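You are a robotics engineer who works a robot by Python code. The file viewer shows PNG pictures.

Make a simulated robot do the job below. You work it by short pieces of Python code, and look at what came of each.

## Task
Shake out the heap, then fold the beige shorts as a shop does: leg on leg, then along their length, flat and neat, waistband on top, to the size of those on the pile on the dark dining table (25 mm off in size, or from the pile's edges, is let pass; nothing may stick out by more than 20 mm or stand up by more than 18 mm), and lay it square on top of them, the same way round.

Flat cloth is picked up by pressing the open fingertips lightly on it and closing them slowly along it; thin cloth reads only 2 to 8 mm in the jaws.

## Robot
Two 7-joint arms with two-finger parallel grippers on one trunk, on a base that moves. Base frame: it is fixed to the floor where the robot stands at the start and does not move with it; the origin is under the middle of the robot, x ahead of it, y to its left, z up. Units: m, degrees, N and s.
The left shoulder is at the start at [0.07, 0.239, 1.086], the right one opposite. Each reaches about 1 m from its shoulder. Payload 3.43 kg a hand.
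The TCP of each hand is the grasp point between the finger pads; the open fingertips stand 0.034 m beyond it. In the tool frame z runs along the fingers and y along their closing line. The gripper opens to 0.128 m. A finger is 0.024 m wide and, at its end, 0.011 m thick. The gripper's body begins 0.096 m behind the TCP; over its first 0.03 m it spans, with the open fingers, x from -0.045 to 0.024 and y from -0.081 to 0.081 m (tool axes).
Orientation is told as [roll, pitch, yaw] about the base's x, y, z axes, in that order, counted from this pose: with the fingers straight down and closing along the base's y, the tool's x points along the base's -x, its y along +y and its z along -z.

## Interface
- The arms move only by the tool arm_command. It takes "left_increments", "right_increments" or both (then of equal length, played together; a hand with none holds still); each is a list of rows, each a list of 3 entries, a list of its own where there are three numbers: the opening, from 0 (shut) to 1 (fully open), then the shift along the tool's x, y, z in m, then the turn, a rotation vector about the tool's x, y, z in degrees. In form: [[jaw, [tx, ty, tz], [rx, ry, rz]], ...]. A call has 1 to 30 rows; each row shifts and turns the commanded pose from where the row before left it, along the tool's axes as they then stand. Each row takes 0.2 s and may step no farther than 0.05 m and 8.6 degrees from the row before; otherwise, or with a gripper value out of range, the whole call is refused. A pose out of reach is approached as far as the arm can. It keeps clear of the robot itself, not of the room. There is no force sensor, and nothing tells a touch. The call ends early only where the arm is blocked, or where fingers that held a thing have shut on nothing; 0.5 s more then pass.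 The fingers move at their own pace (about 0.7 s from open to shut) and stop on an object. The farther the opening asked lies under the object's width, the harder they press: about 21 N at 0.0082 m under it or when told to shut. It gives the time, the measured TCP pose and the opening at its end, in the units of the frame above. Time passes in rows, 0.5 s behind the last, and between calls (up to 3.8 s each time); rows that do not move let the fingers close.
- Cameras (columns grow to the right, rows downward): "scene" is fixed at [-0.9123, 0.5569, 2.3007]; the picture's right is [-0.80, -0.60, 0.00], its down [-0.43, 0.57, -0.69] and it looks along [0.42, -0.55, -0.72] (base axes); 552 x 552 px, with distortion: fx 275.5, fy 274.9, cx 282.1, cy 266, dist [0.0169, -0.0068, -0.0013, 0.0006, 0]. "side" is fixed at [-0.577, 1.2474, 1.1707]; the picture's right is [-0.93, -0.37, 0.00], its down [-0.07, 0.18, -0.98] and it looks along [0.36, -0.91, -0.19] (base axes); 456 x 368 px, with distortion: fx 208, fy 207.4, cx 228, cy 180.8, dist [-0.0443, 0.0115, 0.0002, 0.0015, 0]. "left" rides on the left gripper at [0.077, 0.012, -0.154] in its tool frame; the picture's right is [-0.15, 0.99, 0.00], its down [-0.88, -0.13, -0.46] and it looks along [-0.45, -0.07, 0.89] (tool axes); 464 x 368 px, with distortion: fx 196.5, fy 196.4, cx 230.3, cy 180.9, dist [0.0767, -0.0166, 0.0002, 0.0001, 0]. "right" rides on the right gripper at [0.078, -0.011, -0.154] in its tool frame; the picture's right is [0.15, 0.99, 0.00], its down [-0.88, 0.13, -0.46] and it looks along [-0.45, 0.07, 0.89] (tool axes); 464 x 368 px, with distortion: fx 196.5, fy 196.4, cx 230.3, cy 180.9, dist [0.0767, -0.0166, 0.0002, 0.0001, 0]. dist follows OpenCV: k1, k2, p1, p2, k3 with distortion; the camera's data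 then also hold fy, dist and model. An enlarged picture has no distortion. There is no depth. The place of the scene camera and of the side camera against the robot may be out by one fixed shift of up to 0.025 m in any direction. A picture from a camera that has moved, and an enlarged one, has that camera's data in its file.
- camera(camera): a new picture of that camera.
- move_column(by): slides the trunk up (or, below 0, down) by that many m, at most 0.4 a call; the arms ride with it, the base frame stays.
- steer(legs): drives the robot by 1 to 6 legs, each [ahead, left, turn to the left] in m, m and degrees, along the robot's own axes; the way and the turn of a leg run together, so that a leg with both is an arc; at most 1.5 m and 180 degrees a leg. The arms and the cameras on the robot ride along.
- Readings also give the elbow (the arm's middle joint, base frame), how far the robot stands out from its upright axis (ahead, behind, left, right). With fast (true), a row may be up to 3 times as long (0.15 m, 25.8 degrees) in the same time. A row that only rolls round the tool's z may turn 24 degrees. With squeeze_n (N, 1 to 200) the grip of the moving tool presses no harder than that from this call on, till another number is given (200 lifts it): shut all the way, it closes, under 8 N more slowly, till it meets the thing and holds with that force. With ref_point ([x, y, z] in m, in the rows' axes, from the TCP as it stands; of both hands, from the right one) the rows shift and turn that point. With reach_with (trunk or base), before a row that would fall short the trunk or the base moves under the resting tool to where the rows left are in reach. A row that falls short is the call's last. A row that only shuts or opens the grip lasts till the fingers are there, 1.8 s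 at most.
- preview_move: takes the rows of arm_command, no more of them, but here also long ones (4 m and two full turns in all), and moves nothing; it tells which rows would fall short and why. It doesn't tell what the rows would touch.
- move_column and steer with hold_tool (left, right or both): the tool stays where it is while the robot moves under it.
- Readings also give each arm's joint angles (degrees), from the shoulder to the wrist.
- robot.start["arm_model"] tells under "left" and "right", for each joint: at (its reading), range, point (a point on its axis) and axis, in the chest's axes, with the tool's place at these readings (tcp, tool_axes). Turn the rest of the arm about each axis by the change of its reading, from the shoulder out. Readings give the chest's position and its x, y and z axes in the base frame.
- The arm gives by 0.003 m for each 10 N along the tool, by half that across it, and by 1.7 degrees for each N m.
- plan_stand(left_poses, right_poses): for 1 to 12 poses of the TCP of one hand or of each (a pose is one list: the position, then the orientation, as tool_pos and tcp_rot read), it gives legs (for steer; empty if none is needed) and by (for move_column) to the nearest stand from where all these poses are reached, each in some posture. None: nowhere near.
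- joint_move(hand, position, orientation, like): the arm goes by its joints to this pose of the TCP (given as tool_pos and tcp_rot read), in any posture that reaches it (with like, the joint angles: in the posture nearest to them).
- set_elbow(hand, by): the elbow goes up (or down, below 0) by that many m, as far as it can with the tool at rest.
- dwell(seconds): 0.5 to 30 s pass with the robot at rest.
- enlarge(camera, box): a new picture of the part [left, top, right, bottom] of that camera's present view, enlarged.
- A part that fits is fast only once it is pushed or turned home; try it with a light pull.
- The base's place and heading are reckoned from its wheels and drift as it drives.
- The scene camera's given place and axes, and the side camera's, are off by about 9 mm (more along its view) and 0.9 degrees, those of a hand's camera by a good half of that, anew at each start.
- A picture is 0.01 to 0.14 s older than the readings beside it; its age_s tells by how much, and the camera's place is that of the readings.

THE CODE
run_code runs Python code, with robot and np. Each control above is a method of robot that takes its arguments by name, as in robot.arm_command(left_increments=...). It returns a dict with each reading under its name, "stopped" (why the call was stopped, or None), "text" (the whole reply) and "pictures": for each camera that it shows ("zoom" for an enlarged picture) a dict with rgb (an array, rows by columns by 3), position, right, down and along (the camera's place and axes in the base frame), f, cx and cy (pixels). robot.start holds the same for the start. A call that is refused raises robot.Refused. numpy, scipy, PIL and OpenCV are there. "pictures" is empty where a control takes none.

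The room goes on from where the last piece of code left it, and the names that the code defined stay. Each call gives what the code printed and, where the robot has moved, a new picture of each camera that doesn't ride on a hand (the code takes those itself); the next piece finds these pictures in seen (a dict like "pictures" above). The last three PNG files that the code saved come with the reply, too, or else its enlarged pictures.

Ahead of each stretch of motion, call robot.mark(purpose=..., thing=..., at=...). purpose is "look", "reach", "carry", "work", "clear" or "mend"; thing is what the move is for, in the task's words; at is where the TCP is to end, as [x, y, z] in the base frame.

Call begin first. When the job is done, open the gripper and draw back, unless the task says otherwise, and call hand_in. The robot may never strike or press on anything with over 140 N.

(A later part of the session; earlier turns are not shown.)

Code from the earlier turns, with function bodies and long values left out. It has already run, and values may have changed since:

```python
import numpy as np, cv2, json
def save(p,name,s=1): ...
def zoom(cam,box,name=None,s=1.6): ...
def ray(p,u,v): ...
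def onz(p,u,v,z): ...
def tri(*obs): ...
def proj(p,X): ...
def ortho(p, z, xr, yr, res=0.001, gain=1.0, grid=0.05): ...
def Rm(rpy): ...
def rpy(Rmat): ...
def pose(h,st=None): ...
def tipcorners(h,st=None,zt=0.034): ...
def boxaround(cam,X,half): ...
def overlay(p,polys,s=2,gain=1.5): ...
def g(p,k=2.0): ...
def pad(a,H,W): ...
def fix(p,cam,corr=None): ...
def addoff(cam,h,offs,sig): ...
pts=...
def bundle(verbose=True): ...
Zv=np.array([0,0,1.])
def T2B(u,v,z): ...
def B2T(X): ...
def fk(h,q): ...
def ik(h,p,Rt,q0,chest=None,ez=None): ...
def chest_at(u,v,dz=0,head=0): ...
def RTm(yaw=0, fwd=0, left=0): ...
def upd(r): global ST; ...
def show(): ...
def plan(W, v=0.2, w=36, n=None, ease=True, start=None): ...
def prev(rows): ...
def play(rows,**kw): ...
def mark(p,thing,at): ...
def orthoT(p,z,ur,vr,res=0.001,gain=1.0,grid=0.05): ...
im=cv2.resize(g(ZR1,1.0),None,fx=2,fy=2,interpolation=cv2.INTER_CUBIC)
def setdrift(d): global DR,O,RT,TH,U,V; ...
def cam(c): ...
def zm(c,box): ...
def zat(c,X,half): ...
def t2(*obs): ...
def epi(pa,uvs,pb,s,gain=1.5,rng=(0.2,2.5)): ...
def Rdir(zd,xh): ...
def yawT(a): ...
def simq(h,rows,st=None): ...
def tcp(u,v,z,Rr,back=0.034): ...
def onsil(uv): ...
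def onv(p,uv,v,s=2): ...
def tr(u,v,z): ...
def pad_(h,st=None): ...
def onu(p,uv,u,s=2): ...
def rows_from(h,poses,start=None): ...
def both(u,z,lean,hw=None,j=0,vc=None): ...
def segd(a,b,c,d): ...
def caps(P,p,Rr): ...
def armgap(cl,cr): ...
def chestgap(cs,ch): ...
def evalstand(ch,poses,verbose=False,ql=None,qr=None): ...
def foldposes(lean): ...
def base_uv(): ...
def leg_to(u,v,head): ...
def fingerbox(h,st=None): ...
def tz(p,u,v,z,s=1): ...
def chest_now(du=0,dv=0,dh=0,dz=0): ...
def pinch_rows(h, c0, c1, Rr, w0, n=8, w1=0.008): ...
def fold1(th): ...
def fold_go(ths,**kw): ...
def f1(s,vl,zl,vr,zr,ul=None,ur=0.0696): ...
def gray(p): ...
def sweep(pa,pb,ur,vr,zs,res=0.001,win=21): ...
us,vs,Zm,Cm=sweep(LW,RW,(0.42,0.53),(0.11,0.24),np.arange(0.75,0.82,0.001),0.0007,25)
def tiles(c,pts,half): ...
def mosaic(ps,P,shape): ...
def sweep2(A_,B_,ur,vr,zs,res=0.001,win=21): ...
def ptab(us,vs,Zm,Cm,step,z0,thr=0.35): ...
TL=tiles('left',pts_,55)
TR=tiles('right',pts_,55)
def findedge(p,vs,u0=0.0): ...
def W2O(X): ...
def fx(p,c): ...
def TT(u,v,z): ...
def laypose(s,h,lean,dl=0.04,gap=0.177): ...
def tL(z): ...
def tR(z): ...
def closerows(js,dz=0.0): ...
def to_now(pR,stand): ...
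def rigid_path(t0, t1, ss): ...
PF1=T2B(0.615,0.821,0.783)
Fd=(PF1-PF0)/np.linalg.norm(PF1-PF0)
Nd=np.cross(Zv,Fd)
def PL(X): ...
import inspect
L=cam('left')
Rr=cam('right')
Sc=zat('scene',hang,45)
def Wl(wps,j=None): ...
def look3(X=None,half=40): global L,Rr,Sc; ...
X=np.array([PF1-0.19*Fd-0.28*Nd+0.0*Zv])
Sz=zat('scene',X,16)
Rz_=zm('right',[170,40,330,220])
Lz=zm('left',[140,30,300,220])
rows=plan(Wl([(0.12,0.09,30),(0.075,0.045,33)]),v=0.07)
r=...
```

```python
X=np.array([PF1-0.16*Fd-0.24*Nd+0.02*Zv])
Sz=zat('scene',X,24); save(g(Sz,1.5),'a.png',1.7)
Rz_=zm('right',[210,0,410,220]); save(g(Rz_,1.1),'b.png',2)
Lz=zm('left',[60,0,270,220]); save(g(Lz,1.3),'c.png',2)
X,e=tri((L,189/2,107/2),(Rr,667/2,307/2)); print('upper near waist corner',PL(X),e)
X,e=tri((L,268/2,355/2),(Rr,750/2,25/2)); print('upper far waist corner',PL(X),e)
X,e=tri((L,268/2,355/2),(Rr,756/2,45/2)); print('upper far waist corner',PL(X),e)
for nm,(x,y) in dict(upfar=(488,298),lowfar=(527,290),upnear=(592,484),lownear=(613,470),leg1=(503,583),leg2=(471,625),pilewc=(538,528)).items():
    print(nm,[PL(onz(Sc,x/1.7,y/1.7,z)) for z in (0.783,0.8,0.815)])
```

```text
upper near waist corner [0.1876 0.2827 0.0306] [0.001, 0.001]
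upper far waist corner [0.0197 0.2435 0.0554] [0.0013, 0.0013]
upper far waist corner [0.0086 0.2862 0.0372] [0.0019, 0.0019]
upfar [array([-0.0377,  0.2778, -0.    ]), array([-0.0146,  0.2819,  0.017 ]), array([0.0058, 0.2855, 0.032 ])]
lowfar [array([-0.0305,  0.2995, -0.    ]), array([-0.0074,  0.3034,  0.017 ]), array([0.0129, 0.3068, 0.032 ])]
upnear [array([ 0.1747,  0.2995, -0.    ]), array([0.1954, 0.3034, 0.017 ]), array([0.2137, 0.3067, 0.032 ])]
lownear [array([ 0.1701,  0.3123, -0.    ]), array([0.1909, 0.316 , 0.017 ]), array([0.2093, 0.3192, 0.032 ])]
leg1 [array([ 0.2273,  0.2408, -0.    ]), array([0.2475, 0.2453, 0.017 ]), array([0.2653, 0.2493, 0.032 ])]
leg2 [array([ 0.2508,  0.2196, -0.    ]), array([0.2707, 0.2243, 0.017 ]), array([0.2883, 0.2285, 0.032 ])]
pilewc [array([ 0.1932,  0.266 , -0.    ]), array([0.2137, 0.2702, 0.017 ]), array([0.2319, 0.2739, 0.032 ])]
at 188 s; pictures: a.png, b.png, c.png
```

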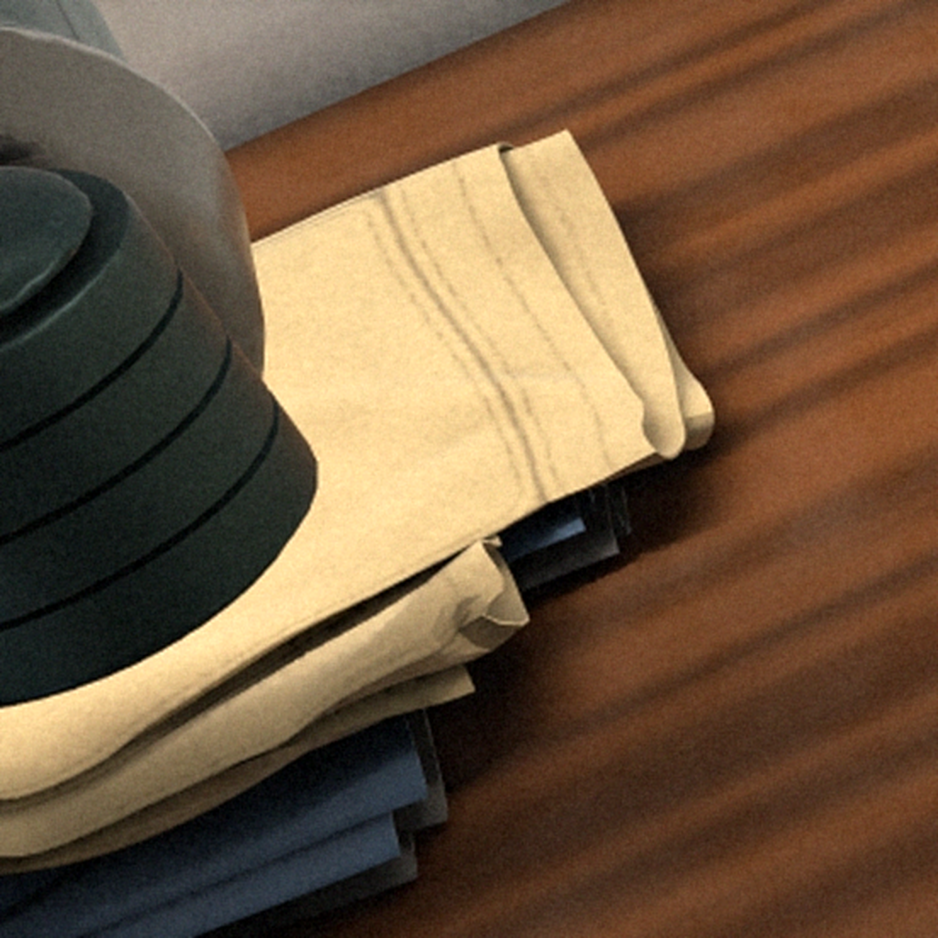

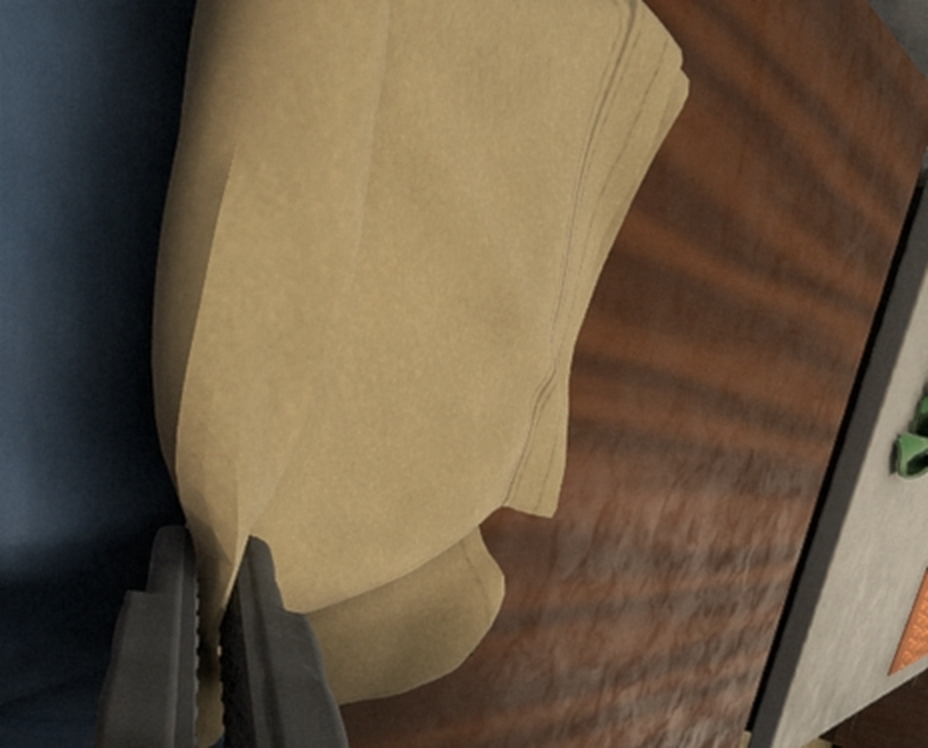

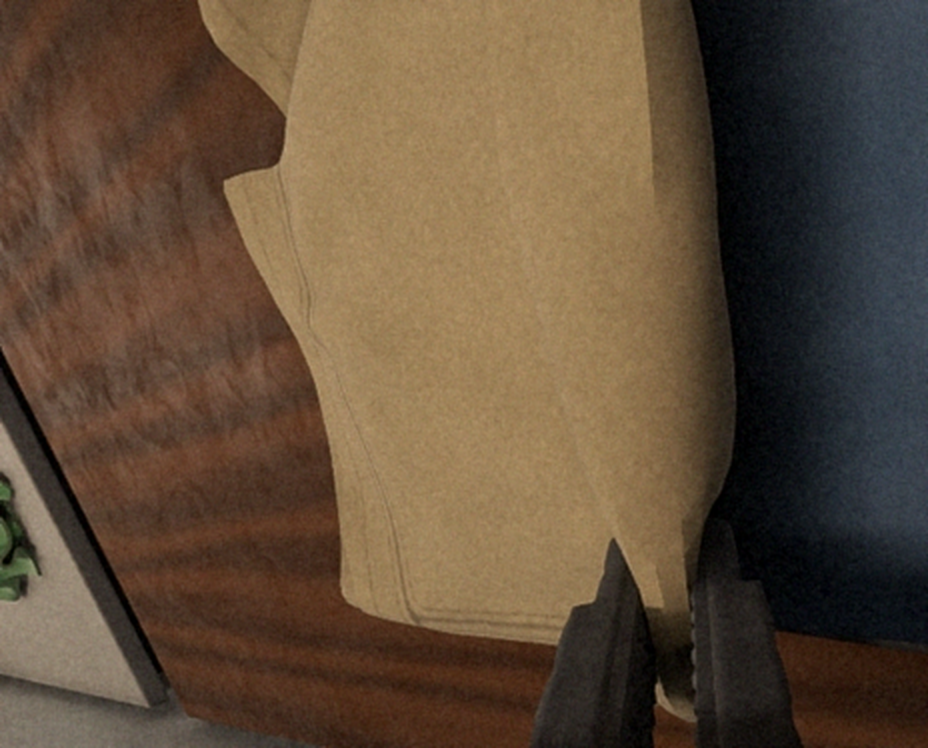

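```python
print('camL',PL(L['position']),'camR',PL(Rr['position']))
for nm,(x,y) in dict(fe1=(555,645),fe2=(420,625),fe3=(345,597),pile=(780,633),pile2=(920,646)).items():
    print(nm,[PL(onz(Lz,x/2,y/2,z)) for z in (0.783,0.8,0.82)])
for h_,p_,pt in (('left',Lz,(693,718)),('right',Rz_,(205,745))):
    P_,R_=pose(h_); o,d=ray(p_,pt[0]/2,pt[1]/2)
    ol=R_.T@(o-P_); dl_=R_.T@d
    for x in (0.012,0.0,-0.012,0.04,-0.04): 
        t=(x-ol[0])/dl_[0]; print(h_,x,(ol+t*dl_).round(3))
for nm,(x,y) in dict(n1=(170,735),n2=(65,678),n3=(260,715),n4=(160,693)).items():
    print(nm,[PL(onz(Sc,x/1.7,y/1.7,z)) for z in (0.79,0.81,0.83,0.85)])
a=orthoT(L,0.80,(0.25,0.68),(0.48,0.92),0.0008,1.5);b=orthoT(Rr,0.80,(0.25,0.68),(0.48,0.92),0.0008,1.3)
save(np.hstack([a,b]),'a.png',1)
```

```text
camL [ 0.097  -0.0423  0.2027] camR [ 0.1837 -0.0438  0.2048]
fe1 [array([-0.021,  0.186,  0.   ]), array([-0.0111,  0.1669,  0.017 ]), array([0.0006, 0.1443, 0.037 ])]
fe2 [array([-0.0212,  0.2885,  0.    ]), array([-0.0113,  0.2607,  0.017 ]), array([0.0004, 0.2281, 0.037 ])]
fe3 [array([-0.0099,  0.3565,  0.    ]), array([-0.001 ,  0.3231,  0.017 ]), array([0.0096, 0.2837, 0.037 ])]
pile [array([-0.0022,  0.0686,  0.    ]), array([0.0061, 0.0593, 0.017 ]), array([0.0159, 0.0483, 0.037 ])]
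pile2 [array([-0.0014,  0.0192,  0.    ]), array([0.0069, 0.014 , 0.017 ]), array([0.0166, 0.008 , 0.037 ])]
left 0.012 [ 0.012  0.004 -0.062]
left 0.0 [ 0.     0.003 -0.046]
left -0.012 [-0.012  0.001 -0.029]
left 0.04 [ 0.04   0.008 -0.101]
left -0.04 [-0.04  -0.002  0.01 ]
right 0.012 [ 0.012 -0.002 -0.061]
right 0.0 [ 0.    -0.    -0.045]
right -0.012 [-0.012  0.002 -0.03 ]
right 0.04 [ 0.04  -0.007 -0.097]
right -0.04 [-0.04   0.006  0.006]
n1 [array([0.2437, 0.0686, 0.007 ]), array([0.2674, 0.0762, 0.027 ]), array([0.291 , 0.0838, 0.047 ]), array([0.3146, 0.0914, 0.067 ])]
n2 [array([0.1611, 0.0249, 0.007 ]), array([0.1858, 0.0331, 0.027 ]), array([0.2106, 0.0413, 0.047 ]), array([0.2353, 0.0494, 0.067 ])]
n3 [array([0.2585, 0.112 , 0.007 ]), array([0.282, 0.119, 0.027]), array([0.3054, 0.1261, 0.047 ]), array([0.3289, 0.1331, 0.067 ])]
n4 [array([0.2063, 0.0678, 0.007 ]), array([0.2305, 0.0755, 0.027 ]), array([0.2546, 0.0831, 0.047 ]), array([0.2787, 0.0907, 0.067 ])]
at 188 s; pictures: a.png
```

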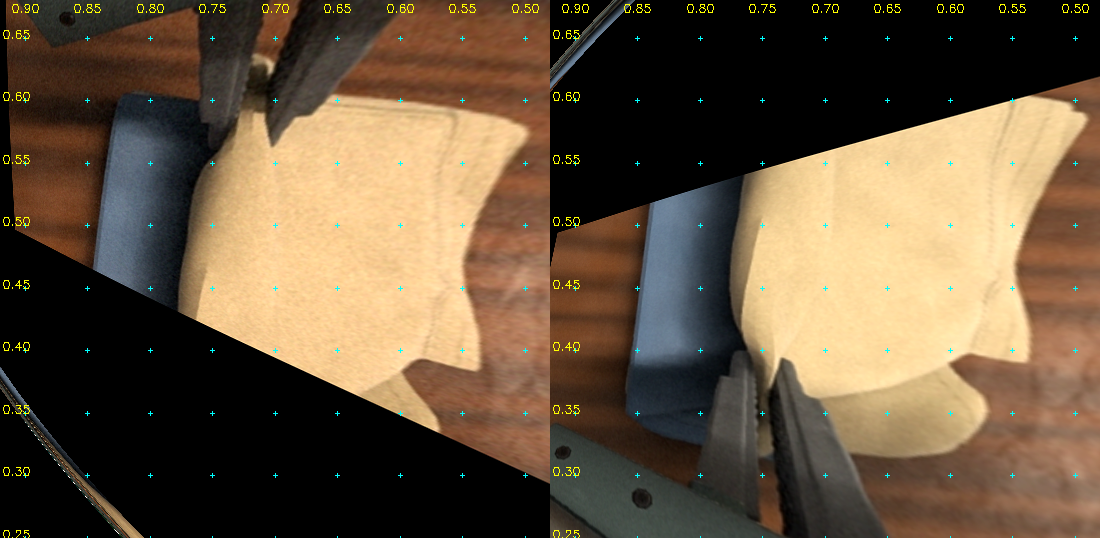

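```python
rows=plan(Wl([(0.04,0.02,35,0.045)]),v=0.05)
r=prev(rows)
if 'every row is in reach' in r['text']:
    r=play(rows); show(); look3(half=30)
    for wps in ([(0.04,0.026,35,0.045),(-0.025,0.028,35,0.045),(-0.05,0.10,25,0.045)],[(0.04,0.026,35,0.045),(-0.025,0.028,28,0.045),(-0.04,0.10,15,0.045)]):
        prev(plan(Wl(wps,0.25),v=0.08))
```

```text
6 rows; every row is in reach
left uvz [0.5716 0.8041 0.8319] xyz [1.1728, 0.5295, 0.8319] [-35.8, 4.6, -22.2] w 0.0116 q [65.0, 24.2, -84.6, 61.6, -73.0, 58.0, -152.9]
right uvz [0.384  0.8274 0.8314] xyz [0.9938, 0.5903, 0.8314] [36.1, 11.6, 169.4] w 0.0085 q [76.3, -12.6, -119.0, 82.5, -112.0, 99.5, 93.7]
t 189.7 base [0.5025, 0.7499, -23.7] chest [0.508, 0.7456, 1.2911] stopped None
11 rows; every row is in reach
10 rows; every row is in reach
at 190 s; pictures: scene, side, a.png, b.png, c.png
```

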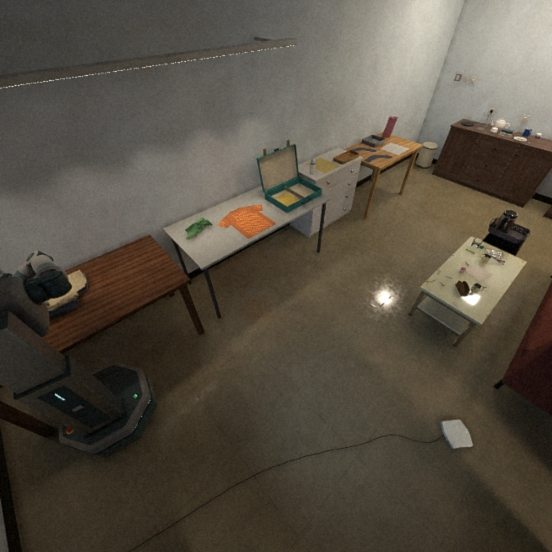

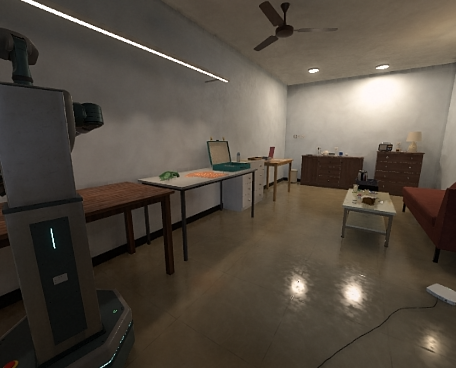

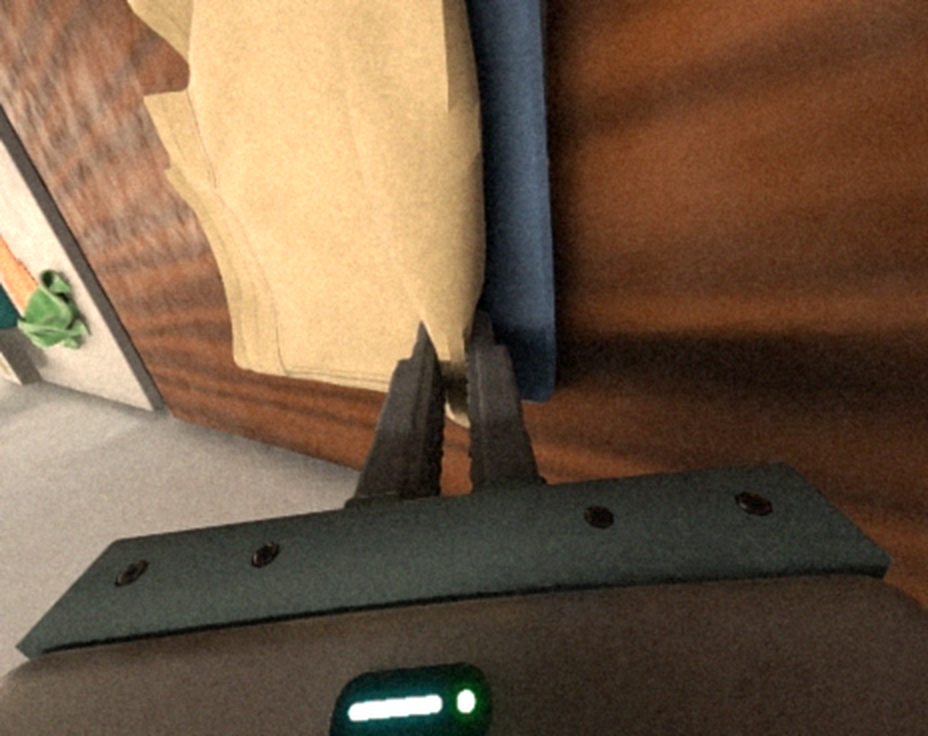

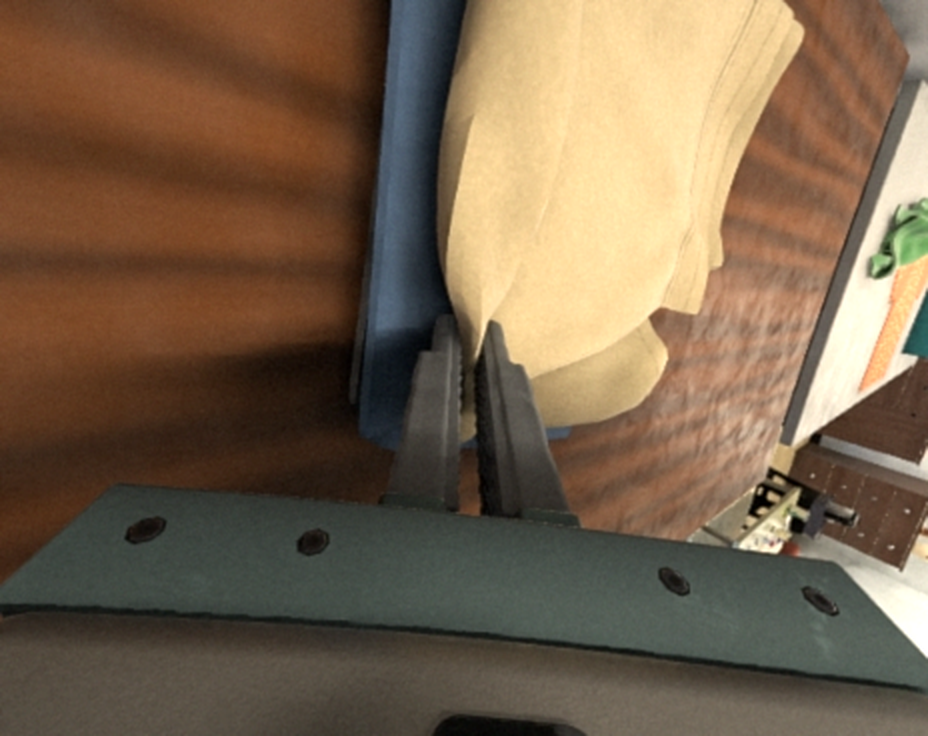

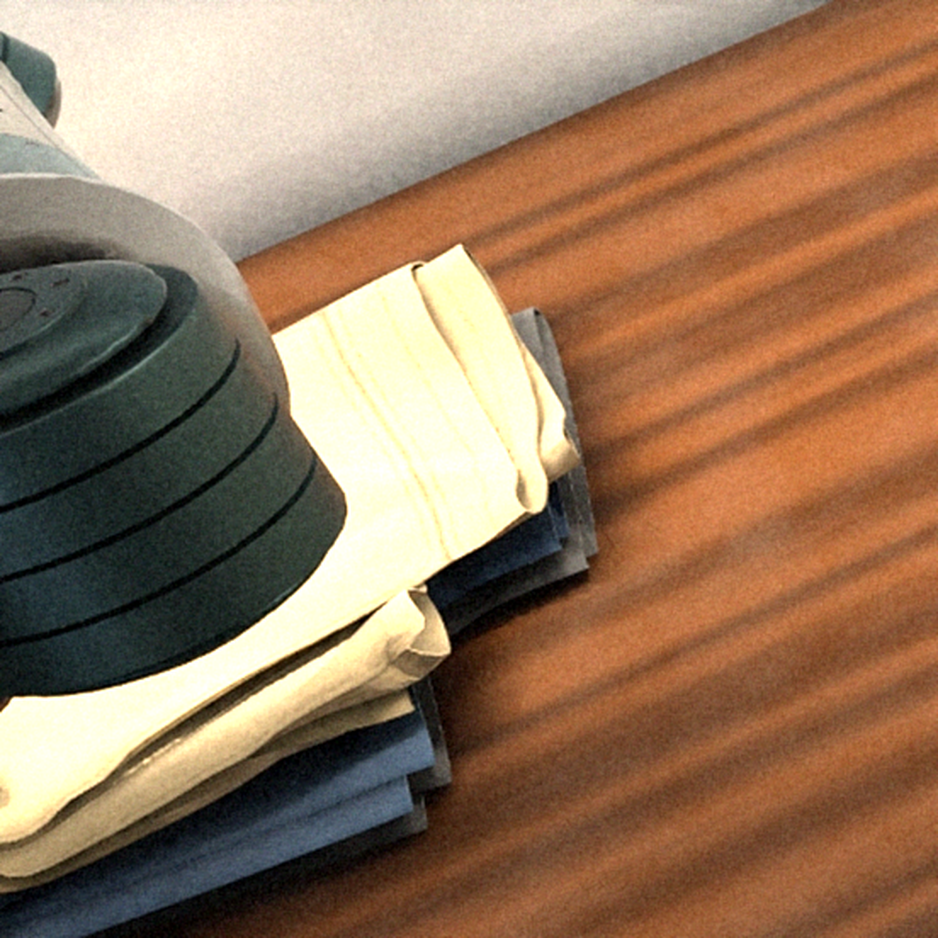

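```python
def T3(nm,*o):
    X,e=tri(*o); print(nm,PL(X),e)
T3('upper near waist',(L,143/2,97/2),(Rr,699/2,313/2))
T3('upper near waist +S',(L,143/2,97/2),(Rr,699/2,313/2),(Sc,533/1.7,514/1.7))
T3('lower near waist',(L,165/2,170/2),(Rr,722/2,265/2))
T3('lower near waist +S',(L,165/2,170/2),(Rr,722/2,265/2),(Sc,575/1.7,466/1.7))
T3('far waist',(L,234/2,360/2),(Rr,803/2,32/2))
T3('far waist +S',(L,234/2,360/2),(Rr,803/2,32/2),(Sc,461/1.7,244/1.7))
T3('leg',(Rr,667/2,355/2),(Sc,449/1.7,650/1.7))
T3('leg b',(Rr,667/2,355/2),(Sc,415/1.7,592/1.7))
for nm,(x,y) in dict(upfar=(416,263),lowfar=(461,244),upnear=(533,514),lownear=(577,464),leg1=(449,652),leg2=(413,710),pilewc=(561,548),pilegrey=(597,551),pileh1=(433,765),pileh2=(410,809)).items():
    print(nm,[PL(onz(Sc,x/1.7,y/1.7,z)) for z in (0.77,0.783,0.8,0.815)])
X=np.array([PF1-0.2*Fd-0.22*Nd+0.02*Zv])
Sz=zat('scene',X,16); save(g(Sz,1.6),'a.png',1.7)
Rz_=zm('right',[230,0,420,230]); save(g(Rz_,1.3),'b.png',2)
Lz=zm('left',[40,0,270,220]); save(g(Lz,1.5),'c.png',2)
```

```text
upper near waist [0.1938 0.2519 0.0401] [0.0005, 0.0005]
upper near waist +S [0.1974 0.2679 0.0321] [0.0013, 0.0038, 0.0036]
lower near waist [0.1557 0.2715 0.0376] [0.0012, 0.0012]
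lower near waist +S [0.1597 0.288  0.0267] [0.0033, 0.0078, 0.0108]
far waist [0.0194 0.2448 0.0526] [0.001, 0.001]
far waist +S [0.0089 0.2738 0.0413] [0.0029, 0.0043, 0.0017]
leg [0.2376 0.2245 0.0261] [0.0147, 0.0147]
leg b [0.2278 0.2196 0.0393] [0.0015, 0.0015]
upfar [array([-0.0617,  0.2412, -0.013 ]), array([-0.044 ,  0.2447, -0.    ]), array([-0.0207,  0.2491,  0.017 ]), array([-0.0003,  0.253 ,  0.032 ])]
lowfar [array([-0.0627,  0.2612, -0.013 ]), array([-0.045 ,  0.2645, -0.    ]), array([-0.0218,  0.2687,  0.017 ]), array([-0.0013,  0.2724,  0.032 ])]
upnear [array([ 0.1475,  0.2564, -0.013 ]), array([ 0.1635,  0.2596, -0.    ]), array([0.1843, 0.2639, 0.017 ]), array([0.2028, 0.2677, 0.032 ])]
lownear [array([ 0.1263,  0.2787, -0.013 ]), array([ 0.1425,  0.2818, -0.    ]), array([0.1636, 0.2859, 0.017 ]), array([0.1823, 0.2894, 0.032 ])]
leg1 [array([ 0.2136,  0.2105, -0.013 ]), array([ 0.229 ,  0.2142, -0.    ]), array([0.2492, 0.219 , 0.017 ]), array([0.267 , 0.2232, 0.032 ])]
leg2 [array([ 0.2401,  0.1918, -0.013 ]), array([ 0.2553,  0.1956, -0.    ]), array([0.2751, 0.2006, 0.017 ]), array([0.2927, 0.205 , 0.032 ])]
pilewc [array([ 0.1774,  0.2628, -0.013 ]), array([ 0.1932,  0.266 , -0.    ]), array([0.2137, 0.2702, 0.017 ]), array([0.2319, 0.2739, 0.032 ])]
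pilegrey [array([ 0.1892,  0.2757, -0.013 ]), array([ 0.2049,  0.2788, -0.    ]), array([0.2253, 0.2829, 0.017 ]), array([0.2433, 0.2865, 0.032 ])]
pileh1 [array([ 0.2788,  0.1935, -0.013 ]), array([ 0.2937,  0.1973, -0.    ]), array([0.3131, 0.2023, 0.017 ]), array([0.3303, 0.2067, 0.032 ])]
pileh2 [array([ 0.2991,  0.1812, -0.013 ]), array([ 0.3138,  0.1851, -0.    ]), array([0.333 , 0.1902, 0.017 ]), array([0.35  , 0.1947, 0.032 ])]
at 190 s; pictures: a.png, b.png, c.png
```

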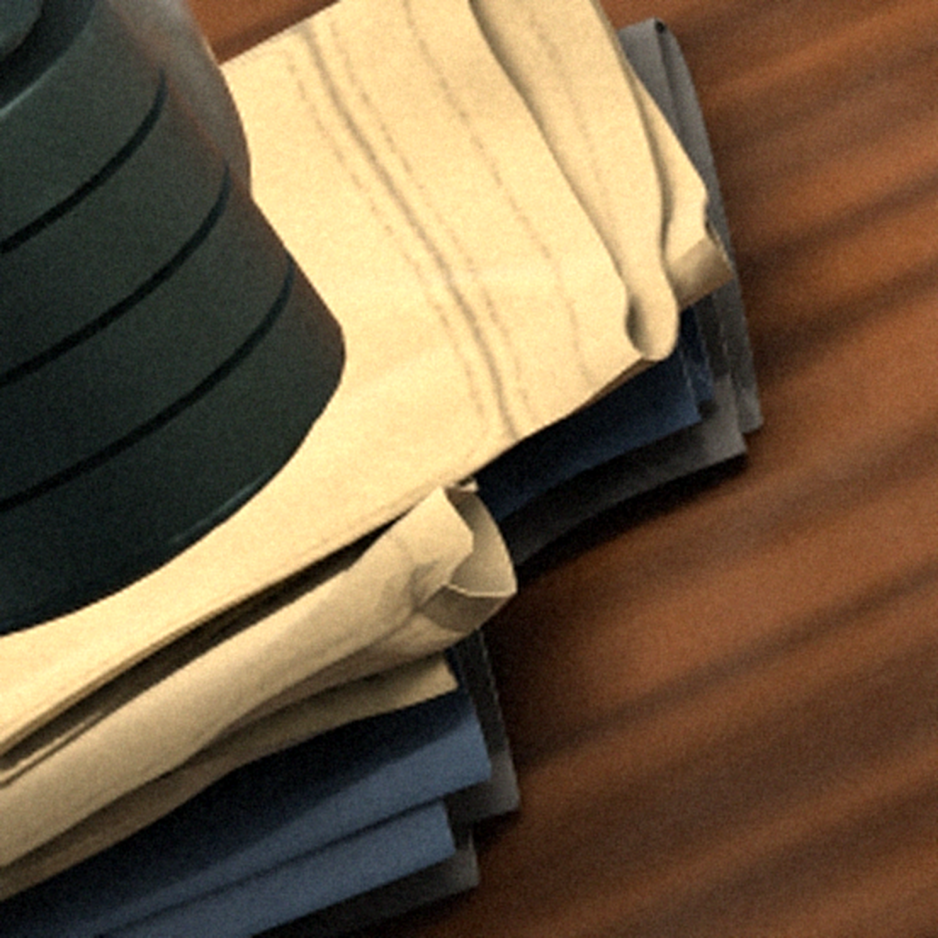

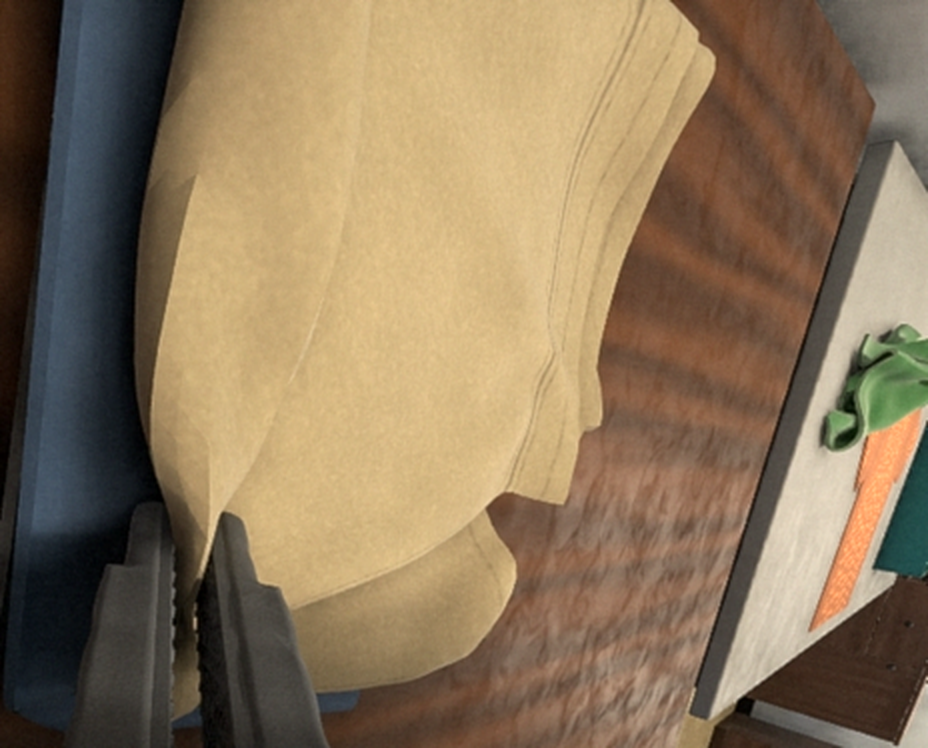

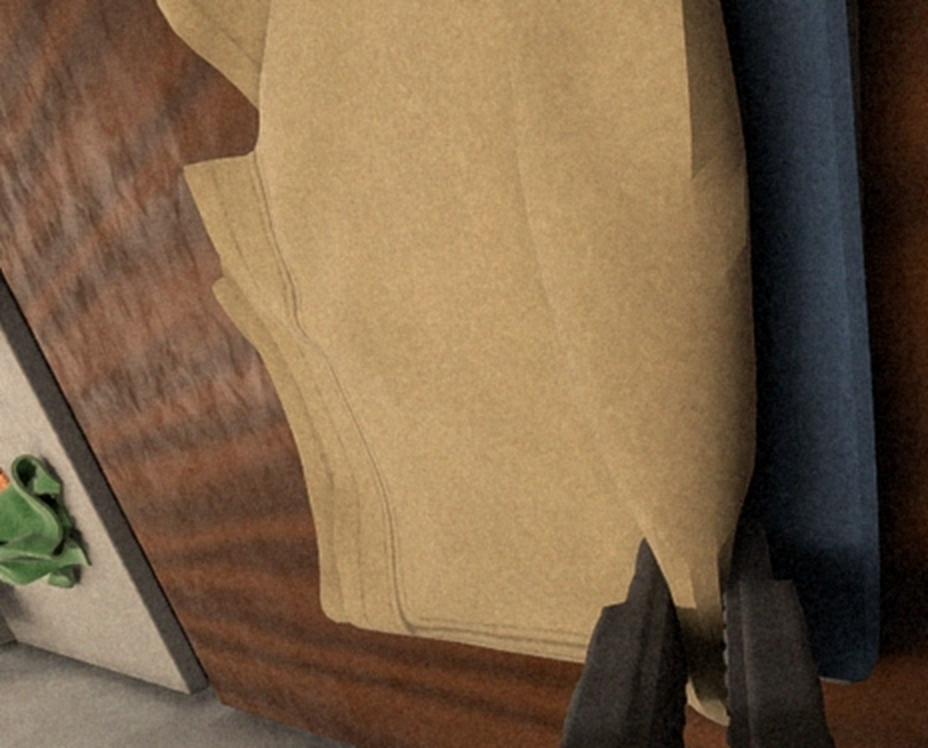

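```python
W={'left':[],'right':[]}
for a,j in (((0.04,0.024,35,0.045),0.18),((0.036,0.028,35,0.045),0.26),((-0.025,0.03,33,0.045),0.26),((-0.04,0.08,27,0.045),0.26),((-0.02,0.15,18,0.045),0.26)):
    l,r=laypose(*a); W['left'].append((l[0],l[1],j)); W['right'].append((r[0],r[1],j))
rows=plan(W,v=[0.012,0.015,0.06,0.12,0.15])
r=prev(rows); print([round(x[0],2) for x in rows['left']])
if 'every row is in reach' in r['text']:
    mark('clear','beige shorts',W['right'][-1][0])
    r=play(rows); show(); look3(np.array([PF1-0.15*Fd-0.17*Nd+0.02*Zv]),half=34)
```

```text
14 rows; every row is in reach
[0.06, 0.19, 0.23, 0.26, 0.26, 0.26, 0.26, 0.26, 0.26, 0.26, 0.26, 0.26, 0.26, 0.26]
left uvz [0.5786 0.8567 0.9637] xyz [1.1903, 0.5796, 0.9637] [-17.9, 5.8, -20.5] w 0.0333 q [82.0, 28.6, -91.6, 74.9, -79.2, 73.2, -132.6]
right uvz [0.3907 0.8798 0.9636] xyz [1.011, 0.6403, 0.9636] [18.4, 12.9, 165.8] w 0.0337 q [86.1, -6.8, -102.6, 96.4, -106.4, 98.0, 97.2]
t 193.5 base [0.5025, 0.75, -23.7] chest [0.5087, 0.7461, 1.2902] stopped None
at 194 s; pictures: scene, side, a.png, b.png, c.png
```

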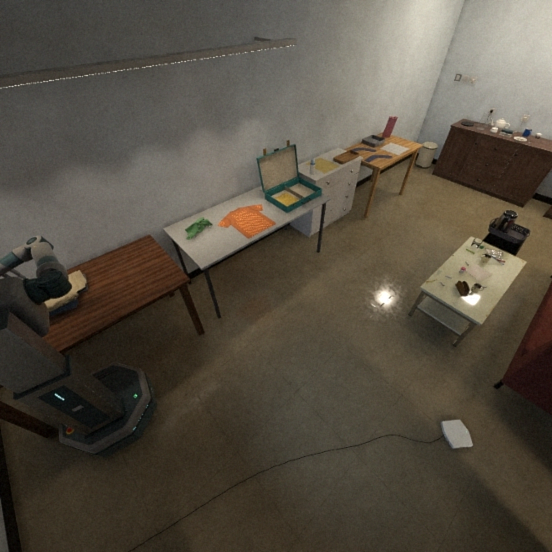

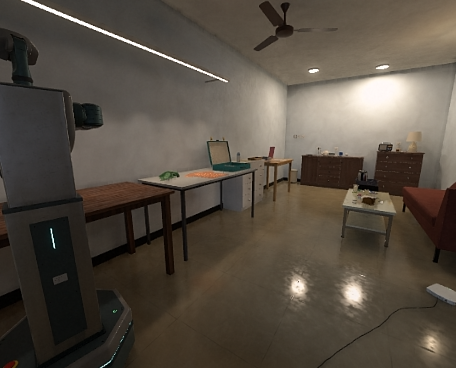

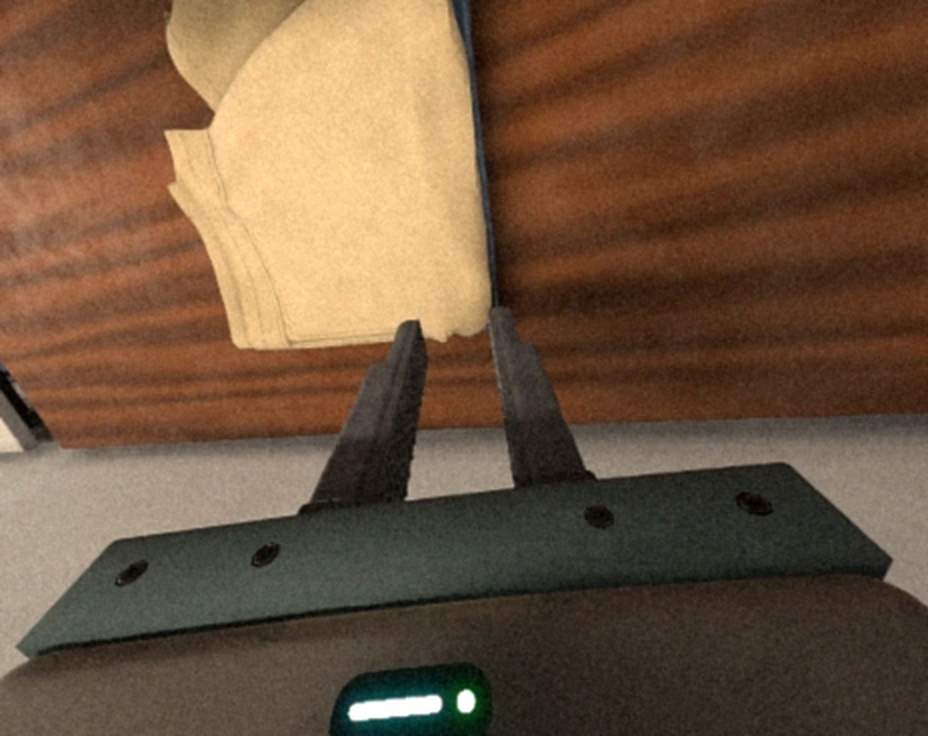

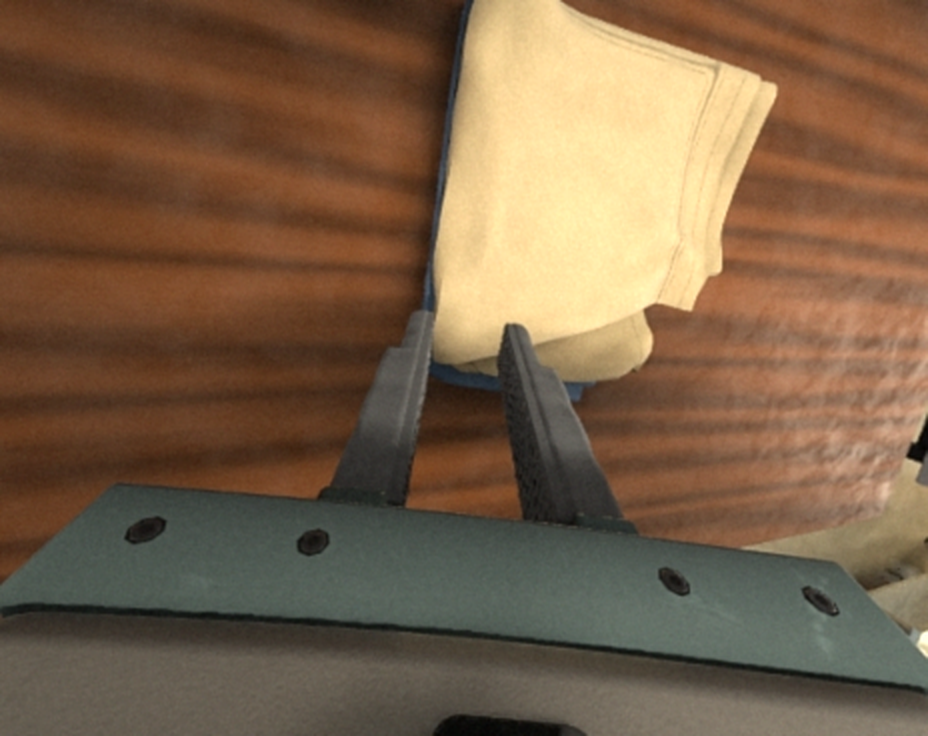

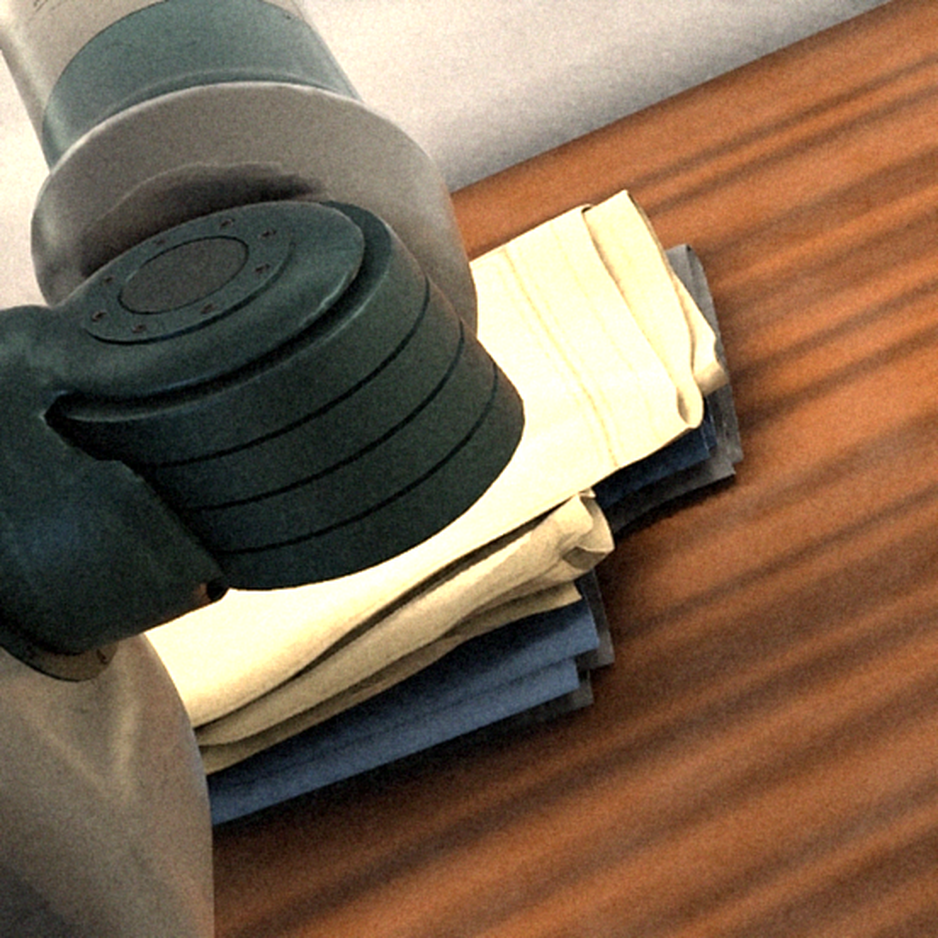

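```python
Rz_=zm('right',[190,0,410,215]); save(g(Rz_,1.3),'b.png',2)
Lz=zm('left',[50,0,280,200]); save(g(Lz,1.5),'c.png',2)
a=orthoT(Lz,0.803,(0.25,0.68),(0.5,0.92),0.0007,1.5);b=orthoT(Rz_,0.803,(0.25,0.68),(0.5,0.92),0.0007,1.3)
save(np.hstack([a,b]),'a.png',1)
```

```text
at 194 s; pictures: b.png, c.png, a.png
```

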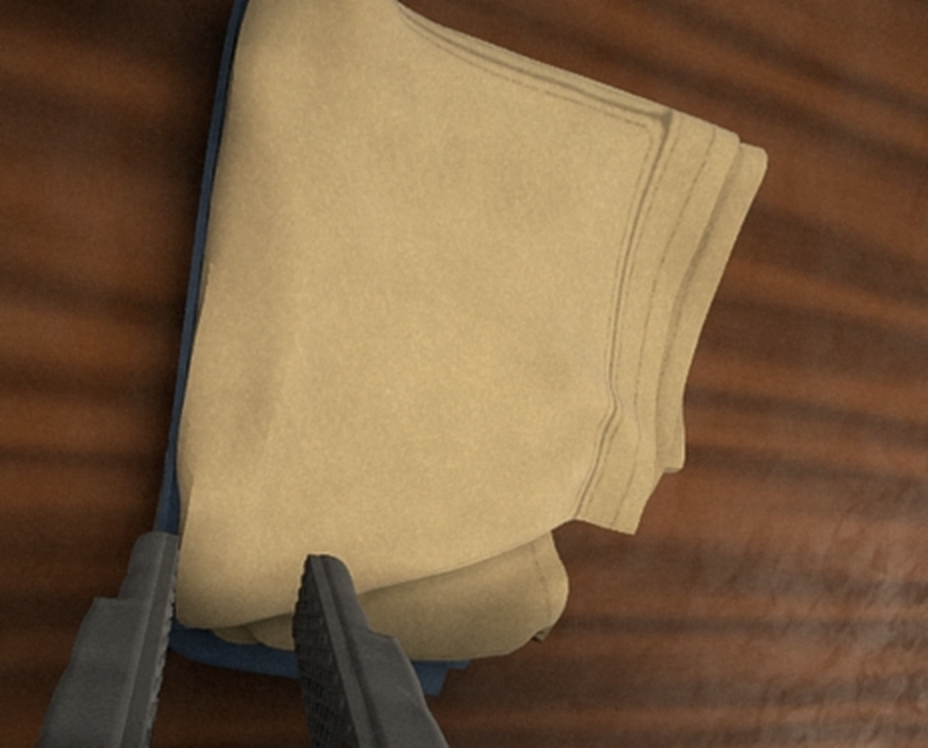

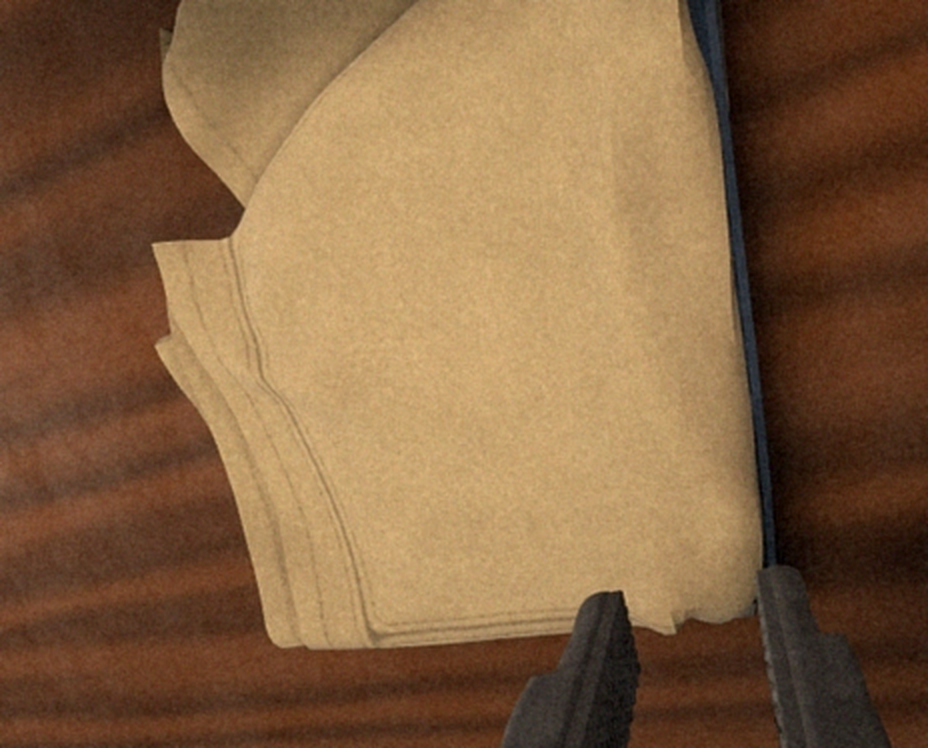

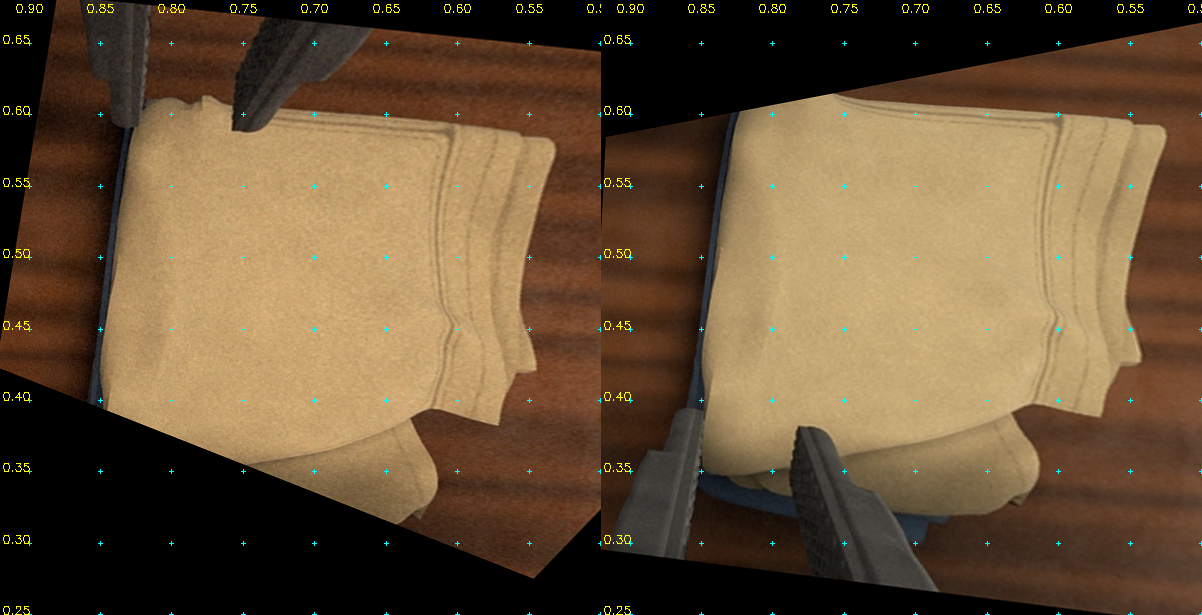

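```python
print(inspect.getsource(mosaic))
pts=[np.array([T2B([u,v,0.80])]) for u in (0.33,0.42,0.51,0.60) for v in (0.50,0.60,0.70,0.80,0.90)]
TL=tiles('left',pts,42); TR=tiles('right',pts,42)
zs=np.arange(0.75,0.85,0.002)
us,vs,Zm,Cm=sweep2(TL,TR,(0.32,0.62),(0.46,0.94),zs,0.001,21)
ptab(us,vs,Zm,Cm,16,0.783,0.3)
im=cv2.applyColorMap(np.clip((Zm-0.76)/0.08*255,0,255).astype(np.uint8),cv2.COLORMAP_JET)[...,::-1].copy(); im[Cm<0.25]=0
save(im,'a.png',2)
```

```text
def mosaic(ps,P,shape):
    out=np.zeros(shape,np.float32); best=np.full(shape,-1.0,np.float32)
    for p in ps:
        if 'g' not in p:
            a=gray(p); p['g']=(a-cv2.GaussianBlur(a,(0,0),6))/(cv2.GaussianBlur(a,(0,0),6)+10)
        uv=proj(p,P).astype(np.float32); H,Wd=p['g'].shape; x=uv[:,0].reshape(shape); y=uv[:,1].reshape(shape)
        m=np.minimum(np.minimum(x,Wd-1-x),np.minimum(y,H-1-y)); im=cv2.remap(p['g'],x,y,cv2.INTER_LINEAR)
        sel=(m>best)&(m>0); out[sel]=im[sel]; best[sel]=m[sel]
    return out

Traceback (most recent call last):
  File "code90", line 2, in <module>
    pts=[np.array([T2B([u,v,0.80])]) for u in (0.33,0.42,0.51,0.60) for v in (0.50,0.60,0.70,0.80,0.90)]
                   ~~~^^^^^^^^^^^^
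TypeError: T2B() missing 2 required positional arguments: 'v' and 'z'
at 194 s; pictures: none, as the robot has not moved
```

```python
pts=[np.array([T2B(u,v,0.80)]) for u in (0.33,0.42,0.51,0.60) for v in (0.50,0.60,0.70,0.80,0.90)]
TL=tiles('left',pts,42); TR=tiles('right',pts,42)
zs=np.arange(0.75,0.85,0.002)
us,vs,Zm,Cm=sweep2(TL,TR,(0.32,0.62),(0.46,0.94),zs,0.001,21)
ptab(us,vs,Zm,Cm,16,0.783,0.3)
im=cv2.applyColorMap(np.clip((Zm-0.76)/0.08*255,0,255).astype(np.uint8),cv2.COLORMAP_JET)[...,::-1].copy(); im[Cm<0.25]=0
save(im,'a.png',2)
```

```text
932  916  900  884  868  852  836  820  804  788  772  756  740  724  708  692  676  660  644  628  612  596  580  564  548  532  516  500  484  468
  612    .    .    .    .    .    .    .    .    .    .    .    .    .    .    .    .    .    .    .    .    .    .    .    .    .    .    .    .    .    9
  596    .    .    .    .    .    .    .  -15  -33    .    .    .    .   41   41   41   39   41   41   43   45    .    .    .    .    .    .    .    .    .
  580    .    .    .    .    .    .    .   17    .    .    .    .   45   45   43   45   45   45   45    .   49   49   49    .    .  -23  -33  -25  -33  -31
  564    .    .    .    .    .    .    .  -29    .    .    .    .    .    .    .    .    .    .    .    .    .    .    .    .    .  -25  -33  -31  -29  -33
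  548    .    .    .    .    .    .   11  -23    .    .    .    .    .    .    .    .    .    .    .    .    .    .    .    .  -13  -27  -25  -33  -33  -33
  532    .    .    .    .    .   41   29   -9    .    .    .    .    .    .    .    .    .    .    .    .    .    .  -19  -31  -33  -11  -27  -25  -33    .
  516    .    .    .    .    .   63   43    .    .    .    .    .    .    .    .    .    .    .    .    .   11   -1  -13  -25    .    .    .  -25  -33    .
  500    .    .    .    .    .   53   31    .    .    .    .    .    .    .    .    .    .    .    .    .   11    1  -11    .    .    .    .    .    .    .
  484    .    .    .    .    .   33   15  -31    .    .    .    .    .    .    .    .    .   65    .    .    .    1   -5    .    .    .    .    .    .    .
  468    .    .    .    .   65   41   -7  -33    .    .    .    .    .    .    .    .    .    .    .   65   65   57   47    .    .    .    .    .    .   -1
  452    .    .    .    .   65   43   -7  -33   47   43   41   41   39    .    .    .    .    .    .    .   55   55   49   39    .    .    .    .    .    .
  436    .    .    .    .   57   41  -31   47   45   41   39   39   39   39   39    .    .    .    .    .   57   63   53  -13  -33    .    .    .   -5   -9
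  420    .    .    .    .   41   45   49   47   41   41   41   41   39   39   39   39   41    .    .   25   17    7   33   31   27    .    .    .    .    .
  404    .    .    .    .   29   33   23   45   41   43   43   41   41   39   41   41   41   41   31   31   35   37   27   19    9    1    .    .    .    .
  388    .    .    .    .    .    .    1    .    .    .    .   45   45   45   45   43   39   37   35   29   35   37   31   19    5   -9  -19  -29    .    .
  372    .    .    .    .    .    .  -31    .    .    .    .   47   45   45   45    .   37   41   49   39    .    .    .  -13    .    .    .    9   -7    .
  356    .    .    .    .    .    .    .    .    .    .    .    .    .    .    .    .    .   55   49   37    .    .    .    .    .    .    .    .   -5  -11
  340    .    .    .    .    .    .    .    .    .    .    .    .    .    .    .    .   55   53   47   35   19    5    .    .    .    .    .    .    .   -5
  324    .    .    .    .    .    .    .    .    .    .    .    .    .    .    .    .    .    .    .    .    .    .   -7  -29   -9    .   -3    .   -7   -3
at 194 s; pictures: a.png
```

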